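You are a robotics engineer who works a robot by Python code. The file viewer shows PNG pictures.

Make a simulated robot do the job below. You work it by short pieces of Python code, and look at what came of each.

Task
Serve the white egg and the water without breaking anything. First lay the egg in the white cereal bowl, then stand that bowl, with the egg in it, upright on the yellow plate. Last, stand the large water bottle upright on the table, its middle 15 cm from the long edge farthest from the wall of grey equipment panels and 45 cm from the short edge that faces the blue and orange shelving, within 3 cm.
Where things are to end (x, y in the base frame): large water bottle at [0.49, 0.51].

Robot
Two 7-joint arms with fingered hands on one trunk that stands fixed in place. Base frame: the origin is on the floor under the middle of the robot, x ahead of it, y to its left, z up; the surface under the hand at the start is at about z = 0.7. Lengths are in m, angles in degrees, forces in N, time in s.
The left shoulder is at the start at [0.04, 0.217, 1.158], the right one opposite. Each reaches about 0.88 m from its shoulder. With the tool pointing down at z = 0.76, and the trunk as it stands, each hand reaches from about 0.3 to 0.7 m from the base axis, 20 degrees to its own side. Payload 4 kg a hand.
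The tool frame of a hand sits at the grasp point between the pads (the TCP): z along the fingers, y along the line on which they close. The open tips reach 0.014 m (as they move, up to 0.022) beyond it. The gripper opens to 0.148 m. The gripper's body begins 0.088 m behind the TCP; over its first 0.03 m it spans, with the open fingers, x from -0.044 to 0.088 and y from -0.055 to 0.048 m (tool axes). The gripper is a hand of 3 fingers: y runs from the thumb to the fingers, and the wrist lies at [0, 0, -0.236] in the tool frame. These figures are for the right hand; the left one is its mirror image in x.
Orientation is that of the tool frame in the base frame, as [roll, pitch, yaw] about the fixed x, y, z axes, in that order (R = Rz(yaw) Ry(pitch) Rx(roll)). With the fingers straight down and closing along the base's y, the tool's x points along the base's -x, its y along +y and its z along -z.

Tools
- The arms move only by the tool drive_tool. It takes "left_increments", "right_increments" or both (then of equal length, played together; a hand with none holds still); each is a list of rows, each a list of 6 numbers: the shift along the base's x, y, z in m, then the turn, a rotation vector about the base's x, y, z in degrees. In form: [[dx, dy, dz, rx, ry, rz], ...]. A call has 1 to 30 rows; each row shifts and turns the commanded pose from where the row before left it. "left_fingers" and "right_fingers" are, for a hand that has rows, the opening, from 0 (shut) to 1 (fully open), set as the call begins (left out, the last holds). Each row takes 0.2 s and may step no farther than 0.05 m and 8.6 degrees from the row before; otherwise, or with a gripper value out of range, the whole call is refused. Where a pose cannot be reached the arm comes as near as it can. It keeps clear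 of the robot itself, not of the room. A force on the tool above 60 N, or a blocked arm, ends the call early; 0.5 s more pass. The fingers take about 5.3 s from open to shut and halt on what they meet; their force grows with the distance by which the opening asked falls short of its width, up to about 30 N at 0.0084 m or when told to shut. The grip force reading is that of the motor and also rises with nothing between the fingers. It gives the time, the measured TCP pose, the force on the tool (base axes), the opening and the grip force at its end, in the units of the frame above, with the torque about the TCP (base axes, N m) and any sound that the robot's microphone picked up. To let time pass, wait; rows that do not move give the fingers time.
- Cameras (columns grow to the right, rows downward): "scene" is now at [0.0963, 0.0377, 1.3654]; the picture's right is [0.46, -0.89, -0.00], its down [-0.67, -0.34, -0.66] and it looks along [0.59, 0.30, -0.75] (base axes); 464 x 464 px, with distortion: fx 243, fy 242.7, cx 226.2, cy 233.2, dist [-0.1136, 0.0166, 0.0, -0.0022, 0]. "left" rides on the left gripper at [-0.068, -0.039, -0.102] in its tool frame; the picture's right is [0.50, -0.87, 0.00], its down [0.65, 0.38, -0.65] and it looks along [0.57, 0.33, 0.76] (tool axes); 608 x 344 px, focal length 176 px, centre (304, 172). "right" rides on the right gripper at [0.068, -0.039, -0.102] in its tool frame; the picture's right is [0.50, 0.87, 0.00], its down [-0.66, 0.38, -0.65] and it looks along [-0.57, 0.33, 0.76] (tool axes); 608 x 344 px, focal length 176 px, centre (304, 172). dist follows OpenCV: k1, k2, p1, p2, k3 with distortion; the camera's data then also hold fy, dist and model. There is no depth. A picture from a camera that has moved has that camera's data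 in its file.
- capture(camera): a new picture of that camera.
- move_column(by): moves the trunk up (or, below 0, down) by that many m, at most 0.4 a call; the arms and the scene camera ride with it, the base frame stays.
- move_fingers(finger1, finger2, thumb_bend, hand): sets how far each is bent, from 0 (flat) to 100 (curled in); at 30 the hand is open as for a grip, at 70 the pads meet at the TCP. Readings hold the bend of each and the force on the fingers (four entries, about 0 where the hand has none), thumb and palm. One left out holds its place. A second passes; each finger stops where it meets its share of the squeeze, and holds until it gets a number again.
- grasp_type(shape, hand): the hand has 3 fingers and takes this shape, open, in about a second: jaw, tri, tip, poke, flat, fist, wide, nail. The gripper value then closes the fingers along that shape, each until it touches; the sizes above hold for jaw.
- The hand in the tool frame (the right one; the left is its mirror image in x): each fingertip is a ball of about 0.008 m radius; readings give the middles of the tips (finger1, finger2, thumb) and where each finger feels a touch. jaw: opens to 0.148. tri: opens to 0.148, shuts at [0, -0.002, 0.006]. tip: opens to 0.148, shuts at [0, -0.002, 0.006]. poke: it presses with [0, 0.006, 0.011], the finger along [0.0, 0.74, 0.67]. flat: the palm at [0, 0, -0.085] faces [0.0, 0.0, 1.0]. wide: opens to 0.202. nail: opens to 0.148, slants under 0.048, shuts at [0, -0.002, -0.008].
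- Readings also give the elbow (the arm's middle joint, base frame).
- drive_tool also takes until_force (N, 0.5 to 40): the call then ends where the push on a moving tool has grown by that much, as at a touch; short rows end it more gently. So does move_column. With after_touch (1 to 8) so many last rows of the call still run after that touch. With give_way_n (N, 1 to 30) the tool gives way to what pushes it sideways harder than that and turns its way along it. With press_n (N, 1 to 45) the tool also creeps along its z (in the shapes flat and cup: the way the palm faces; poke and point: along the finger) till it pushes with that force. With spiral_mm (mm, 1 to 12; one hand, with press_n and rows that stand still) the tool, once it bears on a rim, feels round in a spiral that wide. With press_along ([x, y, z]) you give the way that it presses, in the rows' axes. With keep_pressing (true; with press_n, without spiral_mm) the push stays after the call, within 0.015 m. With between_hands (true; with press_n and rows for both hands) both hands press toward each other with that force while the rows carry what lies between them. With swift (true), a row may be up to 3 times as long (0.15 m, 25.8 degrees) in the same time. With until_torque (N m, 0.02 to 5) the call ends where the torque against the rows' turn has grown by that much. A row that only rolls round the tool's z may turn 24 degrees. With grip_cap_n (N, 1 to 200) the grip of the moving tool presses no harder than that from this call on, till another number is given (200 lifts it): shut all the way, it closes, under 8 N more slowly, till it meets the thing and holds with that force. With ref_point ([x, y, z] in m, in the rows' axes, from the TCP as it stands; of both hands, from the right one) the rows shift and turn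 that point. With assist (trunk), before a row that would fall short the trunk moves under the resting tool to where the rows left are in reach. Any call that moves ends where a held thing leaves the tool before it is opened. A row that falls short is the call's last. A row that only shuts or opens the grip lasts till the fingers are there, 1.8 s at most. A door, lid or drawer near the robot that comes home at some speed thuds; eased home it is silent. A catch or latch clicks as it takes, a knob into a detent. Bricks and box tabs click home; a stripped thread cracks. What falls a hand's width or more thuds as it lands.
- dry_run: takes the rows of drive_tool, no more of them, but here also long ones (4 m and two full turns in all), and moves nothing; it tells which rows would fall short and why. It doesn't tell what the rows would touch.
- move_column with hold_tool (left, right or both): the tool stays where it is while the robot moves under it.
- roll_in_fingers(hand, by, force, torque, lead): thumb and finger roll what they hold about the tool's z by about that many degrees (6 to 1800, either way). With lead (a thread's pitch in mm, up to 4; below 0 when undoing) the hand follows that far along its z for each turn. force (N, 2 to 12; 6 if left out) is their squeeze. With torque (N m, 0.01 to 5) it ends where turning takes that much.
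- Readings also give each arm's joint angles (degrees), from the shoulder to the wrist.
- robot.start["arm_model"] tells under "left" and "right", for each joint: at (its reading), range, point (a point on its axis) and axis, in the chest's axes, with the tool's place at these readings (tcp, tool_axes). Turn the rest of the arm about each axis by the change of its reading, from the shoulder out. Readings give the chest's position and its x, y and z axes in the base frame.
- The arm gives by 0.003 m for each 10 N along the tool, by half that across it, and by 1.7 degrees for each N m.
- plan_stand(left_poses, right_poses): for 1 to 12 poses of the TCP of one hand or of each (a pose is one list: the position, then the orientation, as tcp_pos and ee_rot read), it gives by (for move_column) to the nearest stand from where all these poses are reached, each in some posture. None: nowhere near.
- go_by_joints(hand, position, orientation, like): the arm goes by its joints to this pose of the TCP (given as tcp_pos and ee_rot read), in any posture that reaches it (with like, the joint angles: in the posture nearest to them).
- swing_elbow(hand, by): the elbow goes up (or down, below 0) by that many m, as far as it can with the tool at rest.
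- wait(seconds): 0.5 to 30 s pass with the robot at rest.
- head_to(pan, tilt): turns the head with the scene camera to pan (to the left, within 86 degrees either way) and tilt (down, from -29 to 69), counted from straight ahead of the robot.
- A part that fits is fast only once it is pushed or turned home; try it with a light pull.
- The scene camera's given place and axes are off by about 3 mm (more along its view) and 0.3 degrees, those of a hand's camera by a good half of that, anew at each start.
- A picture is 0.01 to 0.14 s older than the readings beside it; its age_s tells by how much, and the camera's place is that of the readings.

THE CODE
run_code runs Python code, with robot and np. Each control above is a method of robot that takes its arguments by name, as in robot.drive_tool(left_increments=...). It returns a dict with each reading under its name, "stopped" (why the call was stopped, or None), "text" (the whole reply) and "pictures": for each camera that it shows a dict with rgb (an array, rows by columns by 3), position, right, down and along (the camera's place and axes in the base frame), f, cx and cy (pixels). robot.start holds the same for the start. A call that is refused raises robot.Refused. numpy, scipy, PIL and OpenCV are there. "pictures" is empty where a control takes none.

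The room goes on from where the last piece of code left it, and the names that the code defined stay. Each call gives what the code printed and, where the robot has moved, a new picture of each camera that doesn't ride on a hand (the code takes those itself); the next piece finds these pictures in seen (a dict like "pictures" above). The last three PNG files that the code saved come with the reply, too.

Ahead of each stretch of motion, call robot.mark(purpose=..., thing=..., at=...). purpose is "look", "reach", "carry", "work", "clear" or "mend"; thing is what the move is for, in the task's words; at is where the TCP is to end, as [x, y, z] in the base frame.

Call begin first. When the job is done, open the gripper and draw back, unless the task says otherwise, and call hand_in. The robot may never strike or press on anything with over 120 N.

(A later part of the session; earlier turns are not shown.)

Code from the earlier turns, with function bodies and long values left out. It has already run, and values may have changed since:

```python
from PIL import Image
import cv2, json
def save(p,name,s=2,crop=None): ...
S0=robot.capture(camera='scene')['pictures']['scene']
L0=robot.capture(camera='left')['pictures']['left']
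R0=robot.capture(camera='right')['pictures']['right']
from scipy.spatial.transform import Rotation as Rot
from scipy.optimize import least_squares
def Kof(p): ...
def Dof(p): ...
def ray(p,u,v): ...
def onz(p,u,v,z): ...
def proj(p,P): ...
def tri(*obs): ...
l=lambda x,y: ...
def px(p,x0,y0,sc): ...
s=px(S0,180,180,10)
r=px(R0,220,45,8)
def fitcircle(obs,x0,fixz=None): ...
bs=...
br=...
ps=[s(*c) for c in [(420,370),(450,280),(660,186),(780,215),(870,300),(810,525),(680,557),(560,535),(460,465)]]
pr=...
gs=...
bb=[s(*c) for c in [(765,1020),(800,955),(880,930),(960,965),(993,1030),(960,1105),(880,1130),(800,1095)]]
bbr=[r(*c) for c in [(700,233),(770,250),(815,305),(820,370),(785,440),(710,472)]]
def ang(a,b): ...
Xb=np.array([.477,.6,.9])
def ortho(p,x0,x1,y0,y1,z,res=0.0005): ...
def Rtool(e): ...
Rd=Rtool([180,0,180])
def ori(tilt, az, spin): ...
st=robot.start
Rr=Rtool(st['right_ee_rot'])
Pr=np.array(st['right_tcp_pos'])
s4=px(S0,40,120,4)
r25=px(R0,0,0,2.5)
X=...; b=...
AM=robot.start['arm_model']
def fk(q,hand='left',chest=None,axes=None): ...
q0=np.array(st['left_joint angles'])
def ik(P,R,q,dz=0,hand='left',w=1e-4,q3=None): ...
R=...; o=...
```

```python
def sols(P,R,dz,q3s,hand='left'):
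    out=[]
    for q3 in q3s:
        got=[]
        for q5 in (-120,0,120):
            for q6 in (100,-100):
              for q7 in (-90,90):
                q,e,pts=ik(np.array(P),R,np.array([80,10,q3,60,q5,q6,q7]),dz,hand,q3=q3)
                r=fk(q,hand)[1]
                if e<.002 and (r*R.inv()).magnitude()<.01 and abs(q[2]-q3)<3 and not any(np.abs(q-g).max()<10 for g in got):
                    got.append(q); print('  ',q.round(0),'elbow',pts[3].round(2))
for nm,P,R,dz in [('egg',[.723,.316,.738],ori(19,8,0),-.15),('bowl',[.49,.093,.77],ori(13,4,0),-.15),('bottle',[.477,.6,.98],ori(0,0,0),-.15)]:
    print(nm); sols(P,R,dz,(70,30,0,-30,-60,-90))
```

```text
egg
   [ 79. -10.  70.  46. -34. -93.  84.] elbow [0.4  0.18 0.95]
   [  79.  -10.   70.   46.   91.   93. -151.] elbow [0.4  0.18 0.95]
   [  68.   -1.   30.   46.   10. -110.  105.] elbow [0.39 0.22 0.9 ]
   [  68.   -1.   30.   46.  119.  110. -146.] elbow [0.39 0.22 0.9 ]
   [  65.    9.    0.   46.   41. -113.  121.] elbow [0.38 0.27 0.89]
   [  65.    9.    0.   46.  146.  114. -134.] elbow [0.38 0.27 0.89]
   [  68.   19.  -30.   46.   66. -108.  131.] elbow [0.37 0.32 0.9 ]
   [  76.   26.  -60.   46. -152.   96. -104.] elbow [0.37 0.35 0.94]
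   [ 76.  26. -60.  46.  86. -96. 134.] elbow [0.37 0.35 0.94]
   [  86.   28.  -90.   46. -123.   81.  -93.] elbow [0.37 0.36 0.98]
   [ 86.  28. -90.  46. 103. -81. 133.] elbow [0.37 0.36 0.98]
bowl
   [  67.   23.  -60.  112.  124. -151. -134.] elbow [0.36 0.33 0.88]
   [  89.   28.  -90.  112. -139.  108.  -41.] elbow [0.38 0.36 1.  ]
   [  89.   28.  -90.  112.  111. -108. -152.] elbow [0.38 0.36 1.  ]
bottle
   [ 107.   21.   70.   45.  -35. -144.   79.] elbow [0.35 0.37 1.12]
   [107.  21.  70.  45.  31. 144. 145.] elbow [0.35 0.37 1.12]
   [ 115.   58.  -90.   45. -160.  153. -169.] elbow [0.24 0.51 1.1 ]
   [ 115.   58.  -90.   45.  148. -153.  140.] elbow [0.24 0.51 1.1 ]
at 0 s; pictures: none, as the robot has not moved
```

```python
def scan(P,R,dz,q3s):
    for q3 in q3s:
        for q7 in (-90,90):
            q,e,pts=ik(np.array(P),R,np.array([50,0,q3,80,110,120,q7]),dz,q3=q3)
            r=fk(q)[1]
            if e<.002 and (r*R.inv()).magnitude()<.01 and abs(q[2]-q3)<3: print('  ',q.round(0),'elbow',pts[3].round(2)); break
for dz in (0,-.05,-.1):
  for nm,P,R in [('egg',[.718,.314,.742],ori(22,8,0)),('bowl egg',[.485,.09,.745],ori(22,8,0)),('bowl',[.485,.09,.775],ori(15,4,0)),('bowl up',[.485,.09,.83],ori(15,4,0)),('plate',[.707,.262,.78],ori(15,4,0))]:
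    print(dz,nm); scan(P,R,dz,(40,20,0,-20,-40,-60))
```

```text
0 egg
   [  59.   -2.   40.   37.  128.   80. -135.] elbow [0.37 0.22 0.99]
   [  56.    3.   20.   37.  143.   83. -128.] elbow [0.36 0.24 0.98]
   [  55.    8.    0.   37.  160.   84. -121.] elbow [0.35 0.27 0.98]
0 bowl egg
   [  17.   -7.  -20.  109.  118.  136. -125.] elbow [0.17 0.16 0.82]
   [  27.   10.  -40.  109.  137.  137. -100.] elbow [0.22 0.26 0.84]
   [ 40.  21. -60. 109. 160. 127. -73.] elbow [0.27 0.32 0.9 ]
0 bowl
   [  21.  -22.   -3.  107.   95.  149. -156.] elbow [0.19 0.08 0.85]
   [  24.   -5.  -20.  107.  103.  163. -145.] elbow [0.21 0.17 0.84]
   [  34.   12.  -40.  107.  139.  152. -108.] elbow [0.26 0.27 0.87]
0 bowl up
0 plate
   [  63.   -7.   40.   39.  117.   95. -137.] elbow [0.38 0.19 1.01]
   [  60.   -2.   20.   39.  133.   99. -131.] elbow [0.37 0.21 1.  ]
   [  59.    4.    0.   39.  151.  100. -124.] elbow [0.37 0.24 1.  ]
-0.05 egg
   [  61.   -5.   40.   47.  123.   91. -142.] elbow [0.37 0.2  0.95]
   [  57.    1.   20.   47.  138.   96. -135.] elbow [0.36 0.23 0.93]
   [  56.    9.    0.   47.  155.   97. -125.] elbow [0.35 0.27 0.93]
-0.05 bowl egg
   [  22.   -7.  -20.  113.  100.  158. -144.] elbow [0.2  0.16 0.78]
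   [  32.   10.  -40.  113.  126.  156. -114.] elbow [0.25 0.26 0.81]
   [ 45.  21. -60. 113. 158. 138. -77.] elbow [0.3  0.32 0.87]
-0.05 bowl
-0.05 bowl up
-0.05 plate
   [  66.   -9.   40.   46.  111.  104. -143.] elbow [0.38 0.18 0.98]
   [  62.   -3.   20.   46.  127.  110. -138.] elbow [0.38 0.21 0.96]
   [  61.    4.    0.   46.  145.  112. -130.] elbow [0.37 0.24 0.96]
   [  62.   10.  -18.   46.  163.  110. -121.] elbow [0.37 0.27 0.96]
-0.1 egg
   [  63.   -6.   40.   52.  117.  100. -147.] elbow [0.38 0.19 0.92]
   [  59.    1.   20.   52.  132.  106. -140.] elbow [0.37 0.23 0.9 ]
   [  58.    9.    0.   52.  150.  107. -130.] elbow [0.36 0.27 0.89]
-0.1 bowl egg
   [ 52.  21. -60. 117. 158. 148. -81.] elbow [0.32 0.32 0.85]
-0.1 bowl
-0.1 bowl up
-0.1 plate
   [  69.  -10.   40.   49.  105.  113. -149.] elbow [0.39 0.17 0.95]
   [  65.   -3.   20.   49.  121.  120. -144.] elbow [0.38 0.2  0.93]
   [  64.    4.    0.   49.  140.  122. -135.] elbow [0.38 0.24 0.92]
   [  65.   12.  -20.   49.  162.  119. -123.] elbow [0.38 0.28 0.93]
at 0 s; pictures: none, as the robot has not moved
```

```python
def handpts(open_r=.082):
    P=[]
    for a in (-90,30,150):
        c,s_=np.cos(np.radians(a)),np.sin(np.radians(a))
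        for r_,z in [(open_r,.006),(open_r,-.015),(.067,-.048),(.04,-.09)]: P.append([r_*c,r_*s_,z])
    P+= [[-.075,-.043,-.102],[0,0,-.12],[0,0,-.18],[0,0,-.236]]
    return np.array(P)
def botdist(P,c=(.477,.6)):
    zs=np.linspace(.7,1.005,40); rs=np.interp(zs,[.7,.92,.975,1.005],[.07,.07,.018,.018])
    d=np.linalg.norm(P[:,:2]-c,axis=1)
    return np.sqrt(np.maximum(d[:,None]-rs,0)**2+(P[:,2:3]-zs)**2).min()
def simj(qa,qb,dz=0,show=True):
    c=np.array(st['chest position'])+[0,0,dz]; A=fk(qa,chest=c)[0];B=fk(qb,chest=c)[0]; m=0
    for t in np.linspace(0,1,13):
        p,R,pts=fk(qa+(qb-qa)*t,chest=c); u=np.clip((p-A)@(B-A)/((B-A)@(B-A)),0,1); dev=np.linalg.norm(p-A-u*(B-A)); m=max(m,dev)
        if show: print('  %.2f'%t,p.round(3),'z',R.apply([0,0,1]).round(2),'dev %.3f'%dev,'bot %.3f'%botdist(R.apply(handpts())+p),'elb',pts[3].round(2))
    return m
for spin in (240,):
  R=ori(22,15,spin); P=np.array([.72,.314,.742])-R.apply([0,0,.08])+[0,0,.1]
  for q3 in (-20,-50,-70):
    q,e,pts=ik(P,R,np.array([80,20,q3,50,90,-90,20]),0,q3=q3); print(spin,P,q.round(0),e); simj(q0,q)
```

```text
240 [0.6911 0.3062 0.9162] [  61.   18.  -20.   67.   66. -127.   23.] 1.6572927553518635e-06
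  0.00 [0.356 0.511 0.991] z [ 0.  0. -1.] dev 0.000 bot 0.044 elb [0.4  0.25 1.13]
  0.08 [0.299 0.57  1.038] z [-0.31  0.27 -0.91] dev 0.095 bot 0.084 elb [0.4  0.26 1.12]
  0.17 [0.267 0.628 1.124] z [-0.53  0.56 -0.64] dev 0.198 bot 0.144 elb [0.4  0.27 1.11]
  0.25 [0.274 0.663 1.239] z [-0.59  0.78 -0.22] dev 0.302 bot 0.223 elb [0.4  0.27 1.1 ]
  0.33 [0.325 0.66  1.359] z [-0.48  0.85  0.24] dev 0.399 bot 0.303 elb [0.39 0.28 1.09]
  0.42 [0.413 0.614 1.457] z [-0.21  0.75  0.63] dev 0.481 bot 0.335 elb [0.39 0.29 1.08]
  0.50 [0.525 0.532 1.506] z [0.16 0.5  0.85] dev 0.541 bot 0.344 elb [0.39 0.29 1.08]
  0.58 [0.638 0.432 1.491] z [0.53 0.18 0.83] dev 0.549 bot 0.350 elb [0.38 0.3  1.07]
  0.67 [0.729 0.335 1.412] z [ 0.81 -0.12  0.57] dev 0.492 bot 0.353 elb [0.38 0.3  1.05]
  0.75 [0.781 0.265 1.286] z [ 0.94 -0.32  0.15] dev 0.383 bot 0.355 elb [0.38 0.31 1.04]
  0.83 [0.787 0.237 1.141] z [ 0.88 -0.34 -0.33] dev 0.254 bot 0.354 elb [0.37 0.31 1.03]
  0.92 [0.752 0.253 1.009] z [ 0.66 -0.19 -0.72] dev 0.123 bot 0.322 elb [0.36 0.32 1.02]
  1.00 [0.691 0.306 0.916] z [ 0.36  0.1  -0.93] dev 0.000 bot 0.220 elb [0.36 0.32 1.01]
240 [0.6911 0.3062 0.9162] [  70.   30.  -50.   67.   83. -111.   30.] 1.486517169992251e-06
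  0.00 [0.356 0.511 0.991] z [ 0.  0. -1.] dev 0.000 bot 0.044 elb [0.4  0.25 1.13]
  0.08 [0.305 0.578 1.054] z [-0.27  0.31 -0.91] dev 0.105 bot 0.082 elb [0.4  0.27 1.13]
  0.17 [0.274 0.635 1.156] z [-0.47  0.61 -0.64] dev 0.222 bot 0.163 elb [0.4  0.28 1.12]
  0.25 [0.274 0.659 1.286] z [-0.54  0.81 -0.21] dev 0.340 bot 0.260 elb [0.4  0.29 1.12]
  0.33 [0.314 0.638 1.421] z [-0.47  0.84  0.28] dev 0.450 bot 0.361 elb [0.39 0.3  1.12]
  0.42 [0.39  0.568 1.53 ] z [-0.26  0.67  0.7 ] dev 0.543 bot 0.400 elb [0.39 0.31 1.11]
  0.50 [0.492 0.462 1.584] z [0.06 0.35 0.93] dev 0.609 bot 0.412 elb [0.39 0.32 1.11]
  0.58 [0.602 0.345 1.566] z [ 0.4  -0.02  0.91] dev 0.620 bot 0.417 elb [0.38 0.33 1.1 ]
  0.67 [0.698 0.244 1.476] z [ 0.69 -0.33  0.64] dev 0.559 bot 0.416 elb [0.38 0.34 1.09]
  0.75 [0.76  0.184 1.334] z [ 0.85 -0.49  0.19] dev 0.441 bot 0.408 elb [0.37 0.35 1.09]
  0.83 [0.777 0.178 1.171] z [ 0.83 -0.46 -0.31] dev 0.298 bot 0.393 elb [0.37 0.36 1.08]
  0.92 [0.75  0.223 1.022] z [ 0.65 -0.24 -0.72] dev 0.147 bot 0.346 elb [0.36 0.37 1.07]
  1.00 [0.691 0.306 0.916] z [ 0.36  0.1  -0.93] dev 0.000 bot 0.220 elb [0.35 0.38 1.06]
240 [0.6911 0.3062 0.9162] [ 78.  34. -70.  67.  91. -99.  31.] 1.2954152849572909e-06
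  0.00 [0.356 0.511 0.991] z [ 0.  0. -1.] dev 0.000 bot 0.044 elb [0.4  0.25 1.13]
  0.08 [0.31  0.581 1.066] z [-0.24  0.34 -0.91] dev 0.112 bot 0.083 elb [0.4  0.27 1.13]
  0.17 [0.28  0.635 1.178] z [-0.42  0.65 -0.63] dev 0.237 bot 0.176 elb [0.4  0.28 1.13]
  0.25 [0.277 0.65  1.318] z [-0.51  0.84 -0.2 ] dev 0.364 bot 0.287 elb [0.4  0.29 1.14]
  0.33 [0.309 0.614 1.46 ] z [-0.47  0.83  0.3 ] dev 0.483 bot 0.396 elb [0.39 0.31 1.14]
  0.42 [0.375 0.527 1.573] z [-0.29  0.63  0.72] dev 0.582 bot 0.447 elb [0.39 0.32 1.14]
  0.50 [0.47  0.406 1.626] z [-0.01  0.27  0.96] dev 0.653 bot 0.461 elb [0.39 0.33 1.13]
  0.58 [0.577 0.279 1.603] z [ 0.31 -0.13  0.94] dev 0.665 bot 0.466 elb [0.38 0.34 1.13]
  0.67 [0.675 0.177 1.506] z [ 0.61 -0.44  0.66] dev 0.602 bot 0.461 elb [0.38 0.35 1.13]
  0.75 [0.744 0.126 1.355] z [ 0.78 -0.59  0.2 ] dev 0.478 bot 0.446 elb [0.37 0.36 1.12]
  0.83 [0.77  0.136 1.183] z [ 0.8  -0.52 -0.31] dev 0.326 bot 0.421 elb [0.37 0.37 1.12]
  0.92 [0.749 0.202 1.027] z [ 0.64 -0.27 -0.72] dev 0.163 bot 0.362 elb [0.36 0.38 1.11]
  1.00 [0.691 0.306 0.916] z [ 0.36  0.1  -0.93] dev 0.000 bot 0.220 elb [0.35 0.4  1.1 ]
at 0 s; pictures: none, as the robot has not moved
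```

```python
from scipy.interpolate import CubicSpline, PchipInterpolator
from scipy.spatial.transform import Slerp
last=dict(st)
def cur(h='left'): return np.array(last[h+'_tcp_pos']),Rtool(last[h+'_ee_rot'])
def torows(poses):
    return [list(map(float,np.r_[b[0]-a[0],(b[1]*a[1].inv()).as_rotvec(degrees=True)])) for a,b in zip(poses[:-1],poses[1:])]
A=np.array
seq=[cur(),(A([.42,.44,.98]),ori(5,15,-30)),(A([.55,.35,.93]),ori(14,15,-75)),(A([.69,.306,.82]),ori(23,15,-115)),(A([.718,.314,.742]),ori(23,15,-115)),(A([.69,.30,.82]),ori(23,15,-115)),
 (A([.58,.19,.84]),ori(23,-10,-120)),(A([.485,.095,.82]),ori(20,-35,-125)),(A([.485,.095,.745]),ori(18,-35,-125)),(A([.475,.10,.81]),ori(17,-35,-125)),(A([.49,.09,.757]),ori(16,-35,-125)),(A([.50,.10,.80]),ori(16,-35,-125)),
 (A([.6,.19,.82]),ori(16,-15,-105)),(A([.712,.263,.81]),ori(16,4,-86)),(A([.715,.263,.762]),ori(16,4,-86)),(A([.69,.263,.85]),ori(16,4,-86)),(A([.58,.42,1.04]),ori(10,30,-86)),(A([.477,.6,1.05]),ori(0,30,-86)),(A([.477,.6,.98]),ori(0,30,-86)),(A([.49,.51,1.0]),ori(0,30,-86)),(A([.49,.51,1.06]),ori(0,30,-86))]
rows=torows(seq); rr=[[0,-.15,0,0,0,-15],[-.03,-.18,0,0,0,-20]]+[[0]*6]*(len(rows)-2)
print(robot.dry_run(left_increments=rows,right_increments=rr)['text'])
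for az in (-20,-35,-50):
  for z in (.757,.81):
    print(az,z); scan([.485,.095,z],ori(16,az,az-90),0,(0,-20,-40,-60))
for a in [(447,263),(425,370)]:
    o,d=ray(*r25(*a)); o=Rr.inv().apply(o-Pr); d=Rr.inv().apply(d)
    for w in (.008,.011): print(a,o+d*(w-o[0])/d[0])
```

```text
left hand would fall short: row 7, 8, 16, 17, 18, 19, 20 (row 7: the arm would meet the robot's body; short by 0.083 m and 6.0 degrees; another posture of the arm reaches the last pose; with assist the robot looks for a place from which the rows are in reach)
left fingertips at the last pose, as now bent (base frame): [[0.534, 0.441, 1.056], [0.524, 0.583, 1.056], [0.407, 0.503, 1.056]]
right fingertips at the last pose, as now bent (base frame): [[0.384, -0.203, 1.061], [0.5, -0.284, 1.061], [0.372, -0.344, 1.061]]
-20 0.757
   [ 20. -18.   0. 108. 108. 146.  99.] elbow [0.18 0.1  0.84]
   [ 23.   1. -20. 108. 129. 148. 124.] elbow [0.21 0.21 0.83]
   [ 32.  17. -40. 108. 160. 133. 158.] elbow [0.25 0.3  0.87]
-20 0.81
   [ 38.  17. -40. 112. 155. 147. 152.] elbow [0.28 0.3  0.89]
-35 0.757
   [ 21. -15.  -0. 107. 110. 152.  82.] elbow [0.19 0.12 0.84]
   [ 24.   4. -20. 107. 138. 146. 114.] elbow [0.21 0.23 0.84]
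-35 0.81
   [ 38.  18. -38. 111. 163. 143. 140.] elbow [0.27 0.31 0.89]
-50 0.757
   [ 23. -13.   0. 105. 111. 158.  65.] elbow [0.2  0.14 0.84]
   [ 26.   6. -20. 105. 146. 145. 102.] elbow [0.22 0.24 0.84]
-50 0.81
   [ 32.   9. -23. 109. 138. 163.  94.] elbow [0.25 0.26 0.86]
(447, 263) [ 0.008  -0.0766 -0.0147]
(447, 263) [ 0.011  -0.0747 -0.0192]
(425, 370) [ 0.008  -0.0649 -0.045 ]
(425, 370) [ 0.011  -0.0636 -0.048 ]
at 0 s; pictures: scene
```

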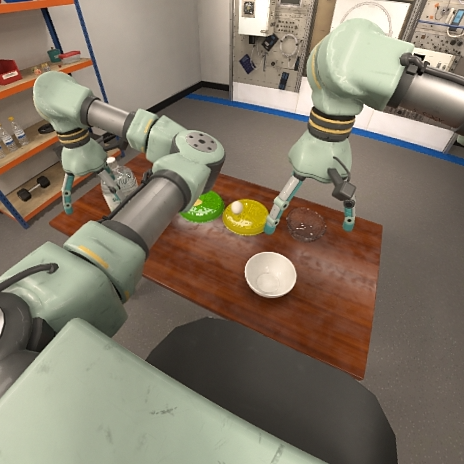

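```python
def spline(way,n,ease=True):
    P=np.array([w[0] for w in way]); Rs=Rot.concatenate([w[1] for w in way])
    d=np.maximum(np.linalg.norm(np.diff(P,axis=0),axis=1)/.05,np.degrees((Rs[1:]*Rs[:-1].inv()).magnitude())/8.6)+1e-6
    u=np.r_[0,np.cumsum(d)]/d.sum(); f=PchipInterpolator(u,P); sl=Slerp(u,Rs)
    v=np.ones(n)
    if ease and n>=4:
        k=min(3,n//2); ramp=(np.arange(k)+1)/(k+1); v[:k]=ramp; v[-k:]=ramp[::-1]
    t=np.clip(np.r_[0,np.cumsum(v)]/v.sum(),0,1)
    return [(f(x),sl(min(x,u[-1]))) for x in t]
def dry(poses,rr=None):
    rows=torows(poses); kw={}
    if rr: kw['right_increments']=rr+[[0]*6]*(len(rows)-len(rr))
    return robot.dry_run(left_increments=rows,**kw)['text'].split('\n')[0]
rr=[[0,-.15,0,0,0,-15],[-.03,-.18,0,0,0,-20]]
for t,az,zz in [(20,-35,.815),(23,-20,.815),(23,0,.815),(23,15,.815),(28,-15,.815),(16,0,.815),(20,-35,.75),(20,-15,.75),(16,0,.75)]:
    E=ori(t,az,az-90)
    p=seq[:5]+spline([seq[4],seq[5],(A([.485,.095,zz]),E)],12)[1:]+[(A([.485,.095,zz-.035]),E),(A([.485,.095,zz-.07]),E)]
    print(t,az,zz,dry(p,rr))
```

```text
20 -35 0.815 left hand would fall short: row 14, 15, 16, 17, 18 (row 14: the arm would meet the robot's body; short by 0.036 m and 2.0 degrees; another posture of the arm reaches the last pose; with assist the robot looks for a place from which the rows are in reach)
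23 -20 0.815 left hand would fall short: row 14, 15, 16, 17, 18 (row 14: the arm would meet the robot's body; short by 0.02 m and 1.0 degrees; another posture of the arm reaches the last pose; with assist the robot looks for a place from which the rows are in reach)
23 0 0.815 left hand would fall short: row 14, 15, 16, 17, 18 (row 14: the arm would meet the robot's body; short by 0.033 m and 2.0 degrees; another posture of the arm reaches the last pose; with assist the robot looks for a place from which the rows are in reach)
23 15 0.815 left hand would fall short: row 14, 15, 16, 17, 18 (row 14: the arm would meet the robot's body; short by 0.032 m and 3.0 degrees; another posture of the arm reaches the last pose; with assist the robot looks for a place from which the rows are in reach)
28 -15 0.815 left hand would fall short: row 13, 14, 15, 16, 17, 18 (row 13: the arm would meet the robot's body; short by 0.004 m and 0.0 degrees; another posture of the arm reaches the last pose; with assist the robot looks for a place from which the rows are in reach)
16 0 0.815 left hand would fall short: row 14, 15, 16, 17, 18 (row 14: the arm would meet the robot's body; short by 0.036 m and 2.0 degrees; another posture of the arm reaches the last pose; with assist the robot looks for a place from which the rows are in reach)
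20 -35 0.75 left hand would fall short: row 14, 15, 16, 17, 18 (row 14: the arm would meet the robot's body; short by 0.031 m and 1.0 degrees; another posture of the arm reaches the last pose; with assist the robot looks for a place from which the rows are in reach)
20 -15 0.75 left hand would fall short: row 14, 15, 16, 17, 18 (row 14: the arm would meet the robot's body; short by 0.045 m and 2.0 degrees; another posture of the arm reaches the last pose; with assist the robot looks for a place from which the rows are in reach)
16 0 0.75 left hand would fall short: row 14, 15, 16, 17, 18 (row 14: the arm would meet the robot's body; short by 0.032 m and 2.0 degrees; another posture of the arm reaches the last pose; with assist the robot looks for a place from which the rows are in reach)
at 0 s; pictures: scene
```

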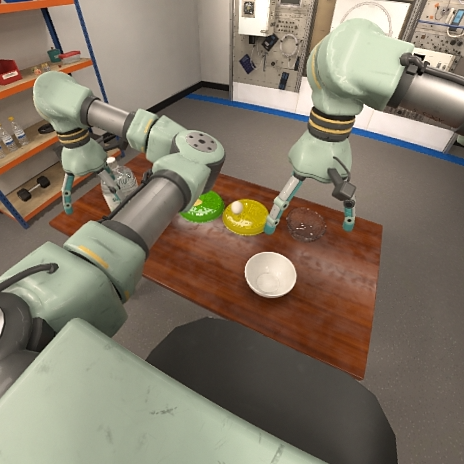

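```python
Pl,Rl=cur()
n=np.array([np.sin(np.radians(30)),-np.cos(np.radians(30)),0]); e=np.array([np.cos(np.radians(30)),.5,0])
im=cv2.resize(S0['rgb'][150:240,250:370],None,fx=12,fy=12,interpolation=cv2.INTER_CUBIC)
for a in (-90,30,150):
    c,s_=np.cos(np.radians(a)),np.sin(np.radians(a))
    P=np.array([[r_*c,r_*s_,z] for r_,z in [(.082,.006),(.0755,-.017),(.064,-.0465),(.035,-.095)]])
    for u,v in proj(S0,Rr.apply(P)+Pr): cv2.circle(im,(int((u-250+.5)*12),int((v-150+.5)*12)),5,(255,0,0),-1)
Image.fromarray(im).save('a.png')
im=cv2.resize(S0['rgb'][150:225,50:130],None,fx=12,fy=12,interpolation=cv2.INTER_CUBIC)
for a in (-90,30,150):
    c,s_=np.cos(np.radians(a)),np.sin(np.radians(a))
    P=np.array([[r_*c,r_*s_,z] for r_,z in [(.082,.006),(.0755,-.017),(.064,-.0465),(.035,-.095)]])
    for u,v in proj(S0,Rl.apply(P)+Pl): cv2.circle(im,(int((u-50+.5)*12),int((v-150+.5)*12)),5,(255,0,0),-1)
Image.fromarray(im).save('b.png')
im=cv2.resize(R0['rgb'],None,fx=2.5,fy=2.5,interpolation=cv2.INTER_CUBIC)
for a in (-90,30,150):
    c,s_=np.cos(np.radians(a)),np.sin(np.radians(a))
    P=np.array([[r_*c,r_*s_,z] for r_,z in [(.082,.006),(.0755,-.017),(.064,-.0465),(.035,-.095)]])
    for u,v in proj(R0,Rr.apply(P)+Pr): cv2.circle(im,(int((u+.5)*2.5),int((v+.5)*2.5)),5,(255,0,0),-1)
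Image.fromarray(im).save('c.png')
for a in [(106,293),(111,342),(117,365),(120,215)]:
    o,d=ray(*s4(*a)); o=Rl.inv().apply(o-Pl); d=Rl.inv().apply(d); X=o+d*(.009-o@n)/(d@n); print(a,X@e,X[2])
R=ori(23,15,-115); P=A([.69,.306,.85])
for q3 in (0,-10):
    q,e_,pts=ik(P,R,A([55,8,q3,55,150,105,120]),0,q3=q3); print(q.round(0),e_); simj(q0,q)
```

```text
(106, 293) 0.07143365808005797 -0.05145567866975492
(111, 342) 0.08276735363685393 -0.020360649870247716
(117, 365) 0.0866782458435009 -0.004129638860886464
(120, 215) 0.045293370231518734 -0.09303393107753627
[ 52.   8.  -0.  66. 141. 118. 110.] 1.324145607076163e-06
  0.00 [0.356 0.511 0.991] z [ 0.  0. -1.] dev 0.000 bot 0.044 elb [0.4  0.25 1.13]
  0.08 [0.388 0.537 1.006] z [ 0.05  0.14 -0.99] dev 0.043 bot 0.016 elb [0.4  0.26 1.12]
  0.17 [0.423 0.555 1.023] z [ 0.1   0.26 -0.96] dev 0.083 bot 0.031 elb [0.4  0.26 1.1 ]
  0.25 [0.462 0.563 1.037] z [ 0.16  0.35 -0.92] dev 0.119 bot 0.066 elb [0.4  0.26 1.09]
  0.33 [0.503 0.561 1.047] z [ 0.23  0.41 -0.88] dev 0.148 bot 0.062 elb [0.39 0.26 1.07]
  0.42 [0.545 0.55  1.052] z [ 0.29  0.44 -0.85] dev 0.168 bot 0.077 elb [0.39 0.26 1.06]
  0.50 [0.585 0.53  1.048] z [ 0.36  0.45 -0.82] dev 0.179 bot 0.086 elb [0.38 0.26 1.05]
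  0.58 [0.621 0.502 1.036] z [ 0.41  0.43 -0.81] dev 0.178 bot 0.099 elb [0.38 0.26 1.03]
  0.67 [0.653 0.468 1.014] z [ 0.45  0.39 -0.81] dev 0.165 bot 0.116 elb [0.37 0.26 1.02]
  0.75 [0.677 0.429 0.984] z [ 0.47  0.33 -0.82] dev 0.140 bot 0.141 elb [0.37 0.26 1.  ]
  0.83 [0.691 0.388 0.945] z [ 0.46  0.26 -0.85] dev 0.103 bot 0.171 elb [0.36 0.26 0.99]
  0.92 [0.696 0.347 0.9  ] z [ 0.43  0.18 -0.88] dev 0.056 bot 0.199 elb [0.35 0.26 0.97]
  1.00 [0.69  0.306 0.85 ] z [ 0.38  0.1  -0.92] dev 0.000 bot 0.224 elb [0.34 0.26 0.96]
[ 53.  13. -10.  66. 151. 117. 118.] 9.412876726185752e-07
  0.00 [0.356 0.511 0.991] z [ 0.  0. -1.] dev 0.000 bot 0.044 elb [0.4  0.25 1.13]
  0.08 [0.389 0.542 1.012] z [ 0.06  0.16 -0.99] dev 0.050 bot 0.015 elb [0.4  0.26 1.12]
  0.17 [0.426 0.563 1.034] z [ 0.12  0.29 -0.95] dev 0.096 bot 0.042 elb [0.4  0.26 1.1 ]
  0.25 [0.467 0.573 1.055] z [ 0.2   0.39 -0.9 ] dev 0.137 bot 0.080 elb [0.4  0.27 1.09]
  0.33 [0.51  0.571 1.071] z [ 0.27  0.46 -0.85] dev 0.171 bot 0.068 elb [0.39 0.27 1.08]
  0.42 [0.554 0.558 1.08 ] z [ 0.35  0.49 -0.8 ] dev 0.195 bot 0.075 elb [0.39 0.27 1.06]
  0.50 [0.597 0.535 1.078] z [ 0.42  0.49 -0.77] dev 0.208 bot 0.099 elb [0.38 0.28 1.05]
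  0.58 [0.635 0.504 1.066] z [ 0.47  0.46 -0.75] dev 0.207 bot 0.120 elb [0.38 0.28 1.04]
  0.67 [0.667 0.467 1.041] z [ 0.51  0.41 -0.76] dev 0.191 bot 0.136 elb [0.37 0.28 1.02]
  0.75 [0.69  0.426 1.006] z [ 0.52  0.34 -0.78] dev 0.162 bot 0.156 elb [0.37 0.28 1.01]
  0.83 [0.702 0.384 0.96 ] z [ 0.5   0.26 -0.82] dev 0.119 bot 0.180 elb [0.36 0.29 0.99]
  0.92 [0.702 0.344 0.908] z [ 0.46  0.18 -0.87] dev 0.064 bot 0.205 elb [0.35 0.29 0.98]
  1.00 [0.69  0.306 0.85 ] z [ 0.38  0.1  -0.92] dev 0.000 bot 0.224 elb [0.34 0.29 0.96]
at 0 s; pictures: a.png, b.png, c.png
```

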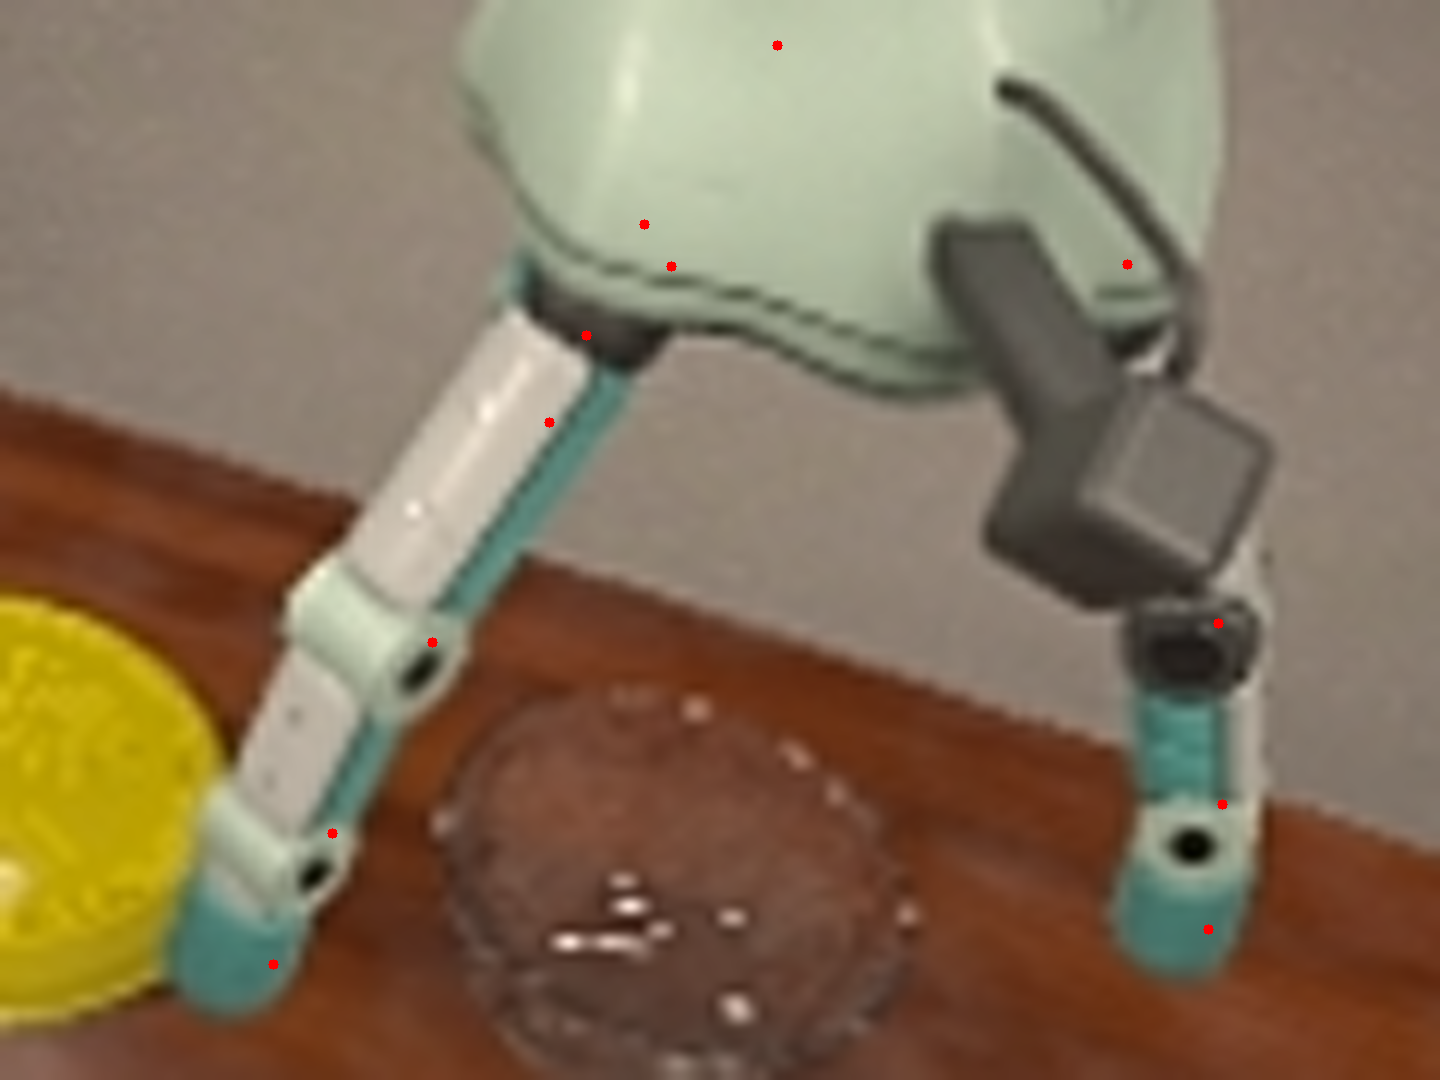

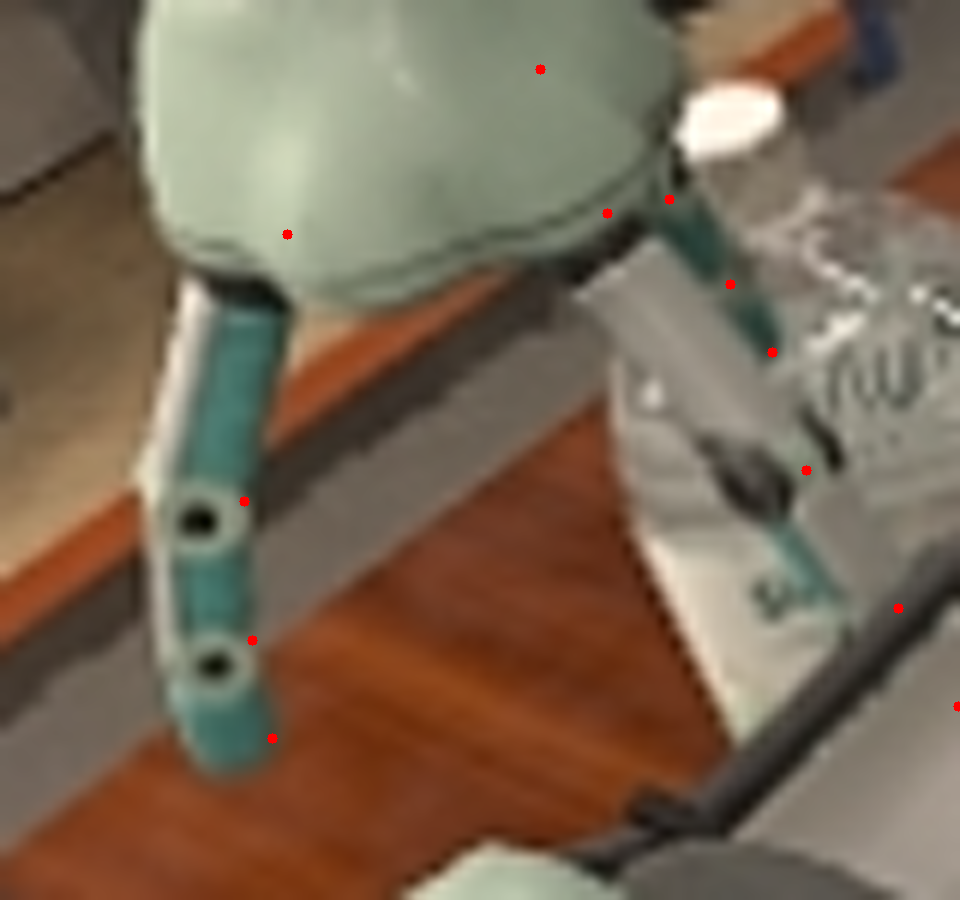

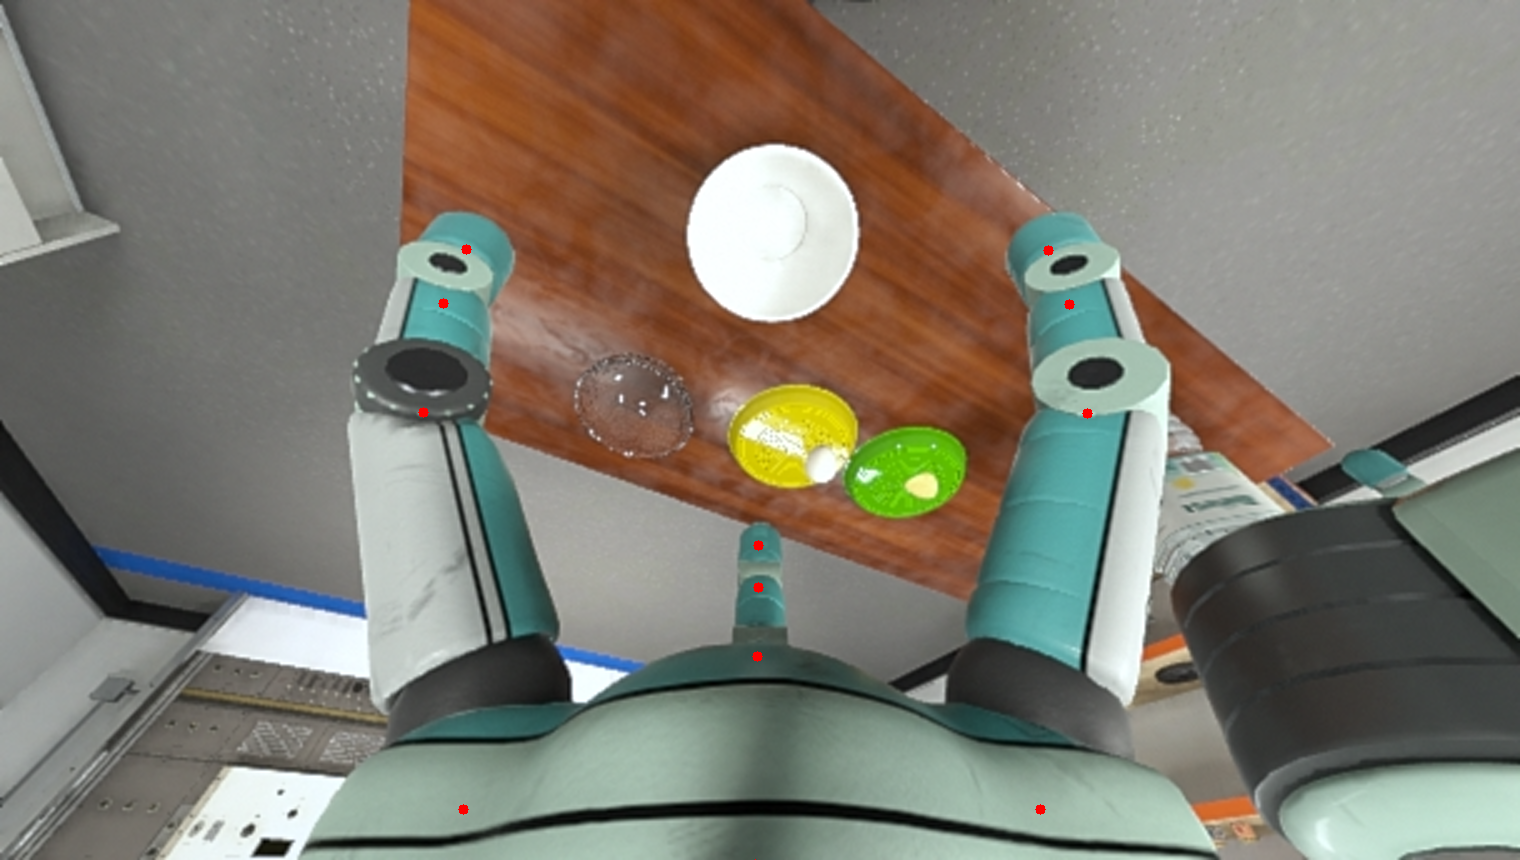

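```python
def show(o,h='left'):
    print({k:o[k] for k in o if (k.startswith(h) or k in('t','stopped','chest position') or not (k.startswith('left') or k.startswith('right') or k in('text','pictures','chest axes','head pan, tilt','trunk travel left (down, up)')))})
def upd(o): last.update(o); return o
def chk(rows):
    r=np.array(rows); return np.linalg.norm(r[:,:3],axis=1).max().round(4),np.linalg.norm(r[:,3:],axis=1).max().round(2)
M=(A([.615,.31,.91]),ori(18,15,-85))
pl=spline([cur(),(A([.44,.42,.975]),ori(6,15,-30)),M],15)
pr=spline([cur('right'),(A([.43,-.21,1.065]),ori(0,0,-25))],10); rrw=torows(pr)+[[0.]*6]*5
print(chk(torows(pl)),chk(rrw),[round(botdist(R.apply(handpts())+p),3) for p,R in pl])
t=robot.dry_run(left_increments=torows(pl),right_increments=rrw)['text']; print(t)
if 'fall short' not in t:
    robot.mark(purpose='reach',thing='white egg',at=[.72,.313,.742])
    o=upd(robot.drive_tool(left_increments=torows(pl),right_increments=rrw,left_fingers=.5)); show(o)
    S1=robot.capture(camera='scene')['pictures']['scene']; L1=robot.capture(camera='left')['pictures']['left']; R1=robot.capture(camera='right')['pictures']['right']
    save(L1,'l.png',2.5); save(R1,'r.png',2.5); save(S1,'s.png',4,(40,120,400,400))
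```

```text
(np.float64(0.0293), np.float64(7.23)) (np.float64(0.0378), np.float64(3.59)) [np.float64(0.037), np.float64(0.04), np.float64(0.047), np.float64(0.062), np.float64(0.084), np.float64(0.086), np.float64(0.078), np.float64(0.075), np.float64(0.079), np.float64(0.091), np.float64(0.109), np.float64(0.133), np.float64(0.16), np.float64(0.183), np.float64(0.197), np.float64(0.205)]
every row is in reach
left fingertips at the last pose, as now bent (base frame): [[0.661, 0.242, 0.915], [0.648, 0.383, 0.922], [0.538, 0.303, 0.881]]
right fingertips at the last pose, as now bent (base frame): [[0.382, -0.144, 1.061], [0.511, -0.204, 1.061], [0.394, -0.285, 1.061]]
{'stopped': None, 't': 4.4, 'left_tcp_pos': [0.6139, 0.3101, 0.9115], 'left_ee_rot': [162.3, -3.1, 95.8], 'left_wrist_force': [0.6, 0.7, 0.0], 'left_wrist_torque': [-0.01, 0.03, -0.01], 'left_finger_gap': 0.0727, 'left_finger_force': 0.1, 'left_shape': 'jaw', 'left_bend': [50.0, 50.0, 50.0], 'left_finger forces': [0.0, 0.1, 0.0, 0.0, 0.1, 0.1], 'left_fingertips': [[-0.0392, 0.0218, 0.0057], [0.0388, 0.0221, 0.0059], [0.0003, -0.0442, 0.0055]], 'left_joint angles': [60.7, -17.9, 42.3, 89.3, 83.3, 136.3, 89.3], 'left_elbow': [0.3599, 0.1244, 1.005], "left joints allow a turn about the tool's z of": [260.0, -80.0], 'chest position': [0.0042, -0.0006, 1.1567]}
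at 4 s; pictures: scene, l.png, r.png, s.png
```

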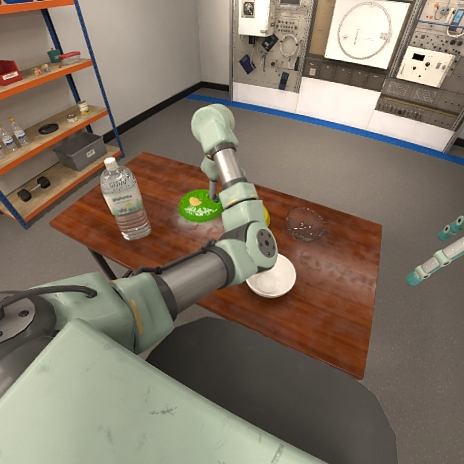

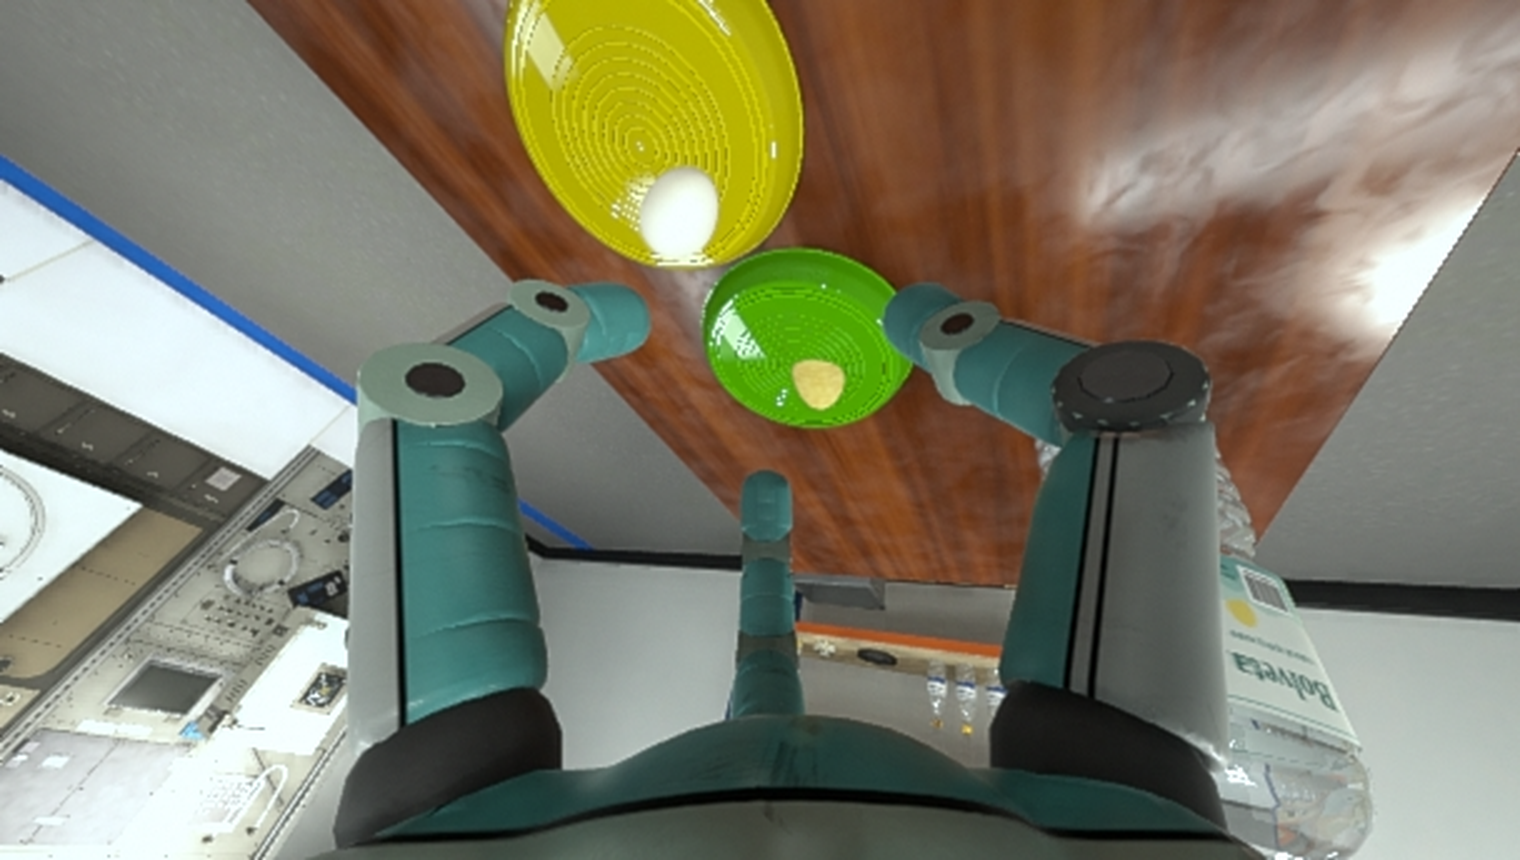

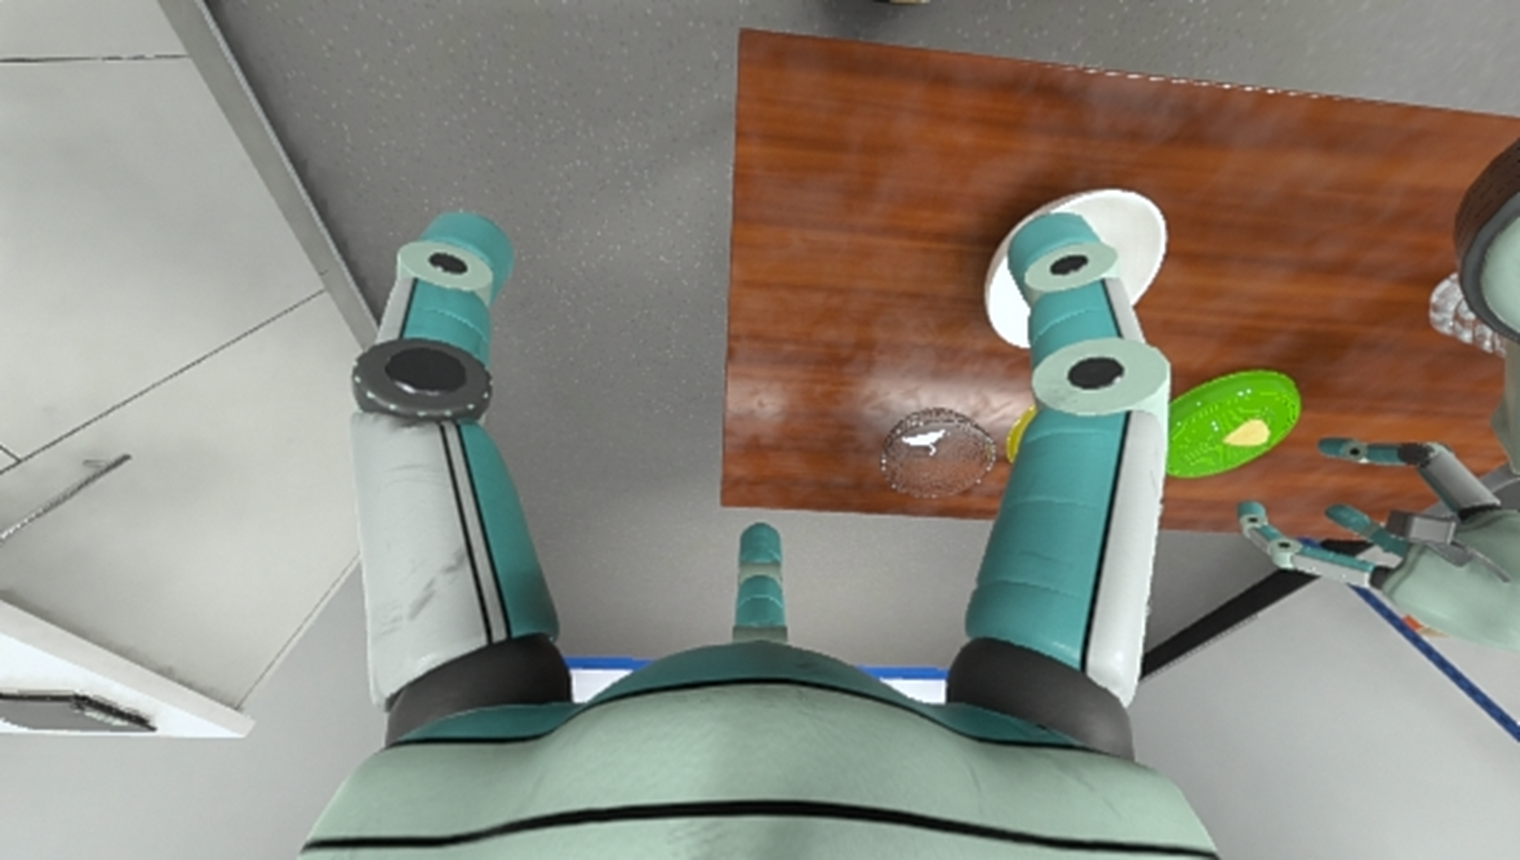

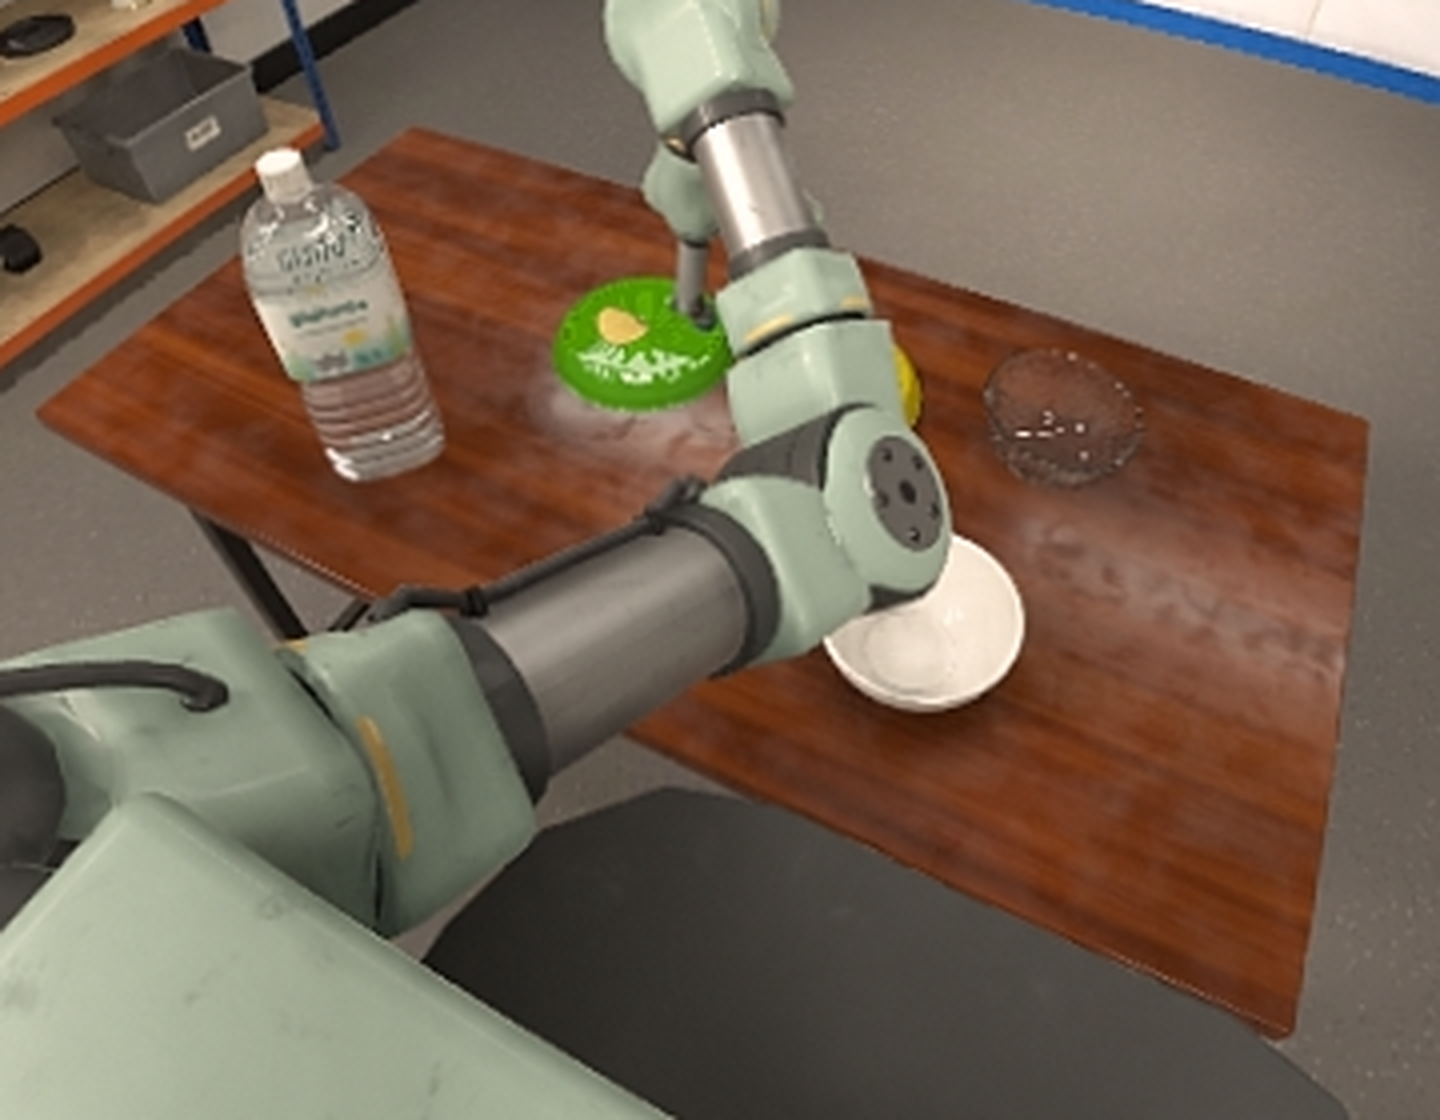

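```python
def fixS(p): q=dict(p); q['cx']=p['cx']-3.0; return q
S0c=fixS(S0); S1c=fixS(S1)
def contour(mask,up=1):
    c=max(cv2.findContours(mask.astype('u1'),cv2.RETR_EXTERNAL,cv2.CHAIN_APPROX_NONE)[0],key=cv2.contourArea)[:,0]
    return (c+.5)/up-.5
def big(p,up=4): return cv2.resize(p['rgb'],None,fx=up,fy=up,interpolation=cv2.INTER_CUBIC).astype(int)
def yellow(p):
    a=big(p); return (a[...,1]>.72*a[...,0])&(a[...,0]>.85*a[...,1])&(a[...,1]-a[...,2]>60)
cl=contour(yellow(L1),4); cl=cl[cl[:,1]>1]
for z in (.715,.72,.725,.73): print(z,fitcircle([(L1,*c) for c in cl[::12]],[.7,.26,.72,.08],z))
l1=px(L1,0,0,2.5)
print('centre',[onz(*l1(640,147),z) for z in (.702,.705,.71)])
print('egg',tri(l1(679,212),r(869,1126),(S0c,)+s(571,276)[1:]))
Image.fromarray(np.hstack([ortho(L1,.6,.83,.15,.38,z,.0003) for z in (.705,.726)])).save('o.png')
save(L1,'l.png',10,(195,0,330,115))
Image.fromarray(np.hstack([ortho(p,.38,.6,.5,.72,.705,.0004) for p in (S1c,L0)])).save('b.png')
```

```text
0.715 (array([0.7136, 0.2438, 0.6882, 0.0894]), np.float64(0.01834916313637479))
0.72 (array([0.7107, 0.2435, 0.7196, 0.0878]), np.float64(0.01801926088178112))
0.725 (array([0.7078, 0.2433, 0.7199, 0.0862]), np.float64(0.01768935866519367))
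0.73 (array([0.7049, 0.2431, 0.6876, 0.0845]), np.float64(0.017359456382253457))
centre [array([0.7387, 0.2672, 0.702 ]), array([0.7368, 0.2668, 0.705 ]), array([0.7336, 0.2662, 0.71  ])]
egg (array([0.7015, 0.2947, 0.7598]), [0.0012, 0.0035, 0.0034])
at 4 s; pictures: o.png, l.png, b.png
```

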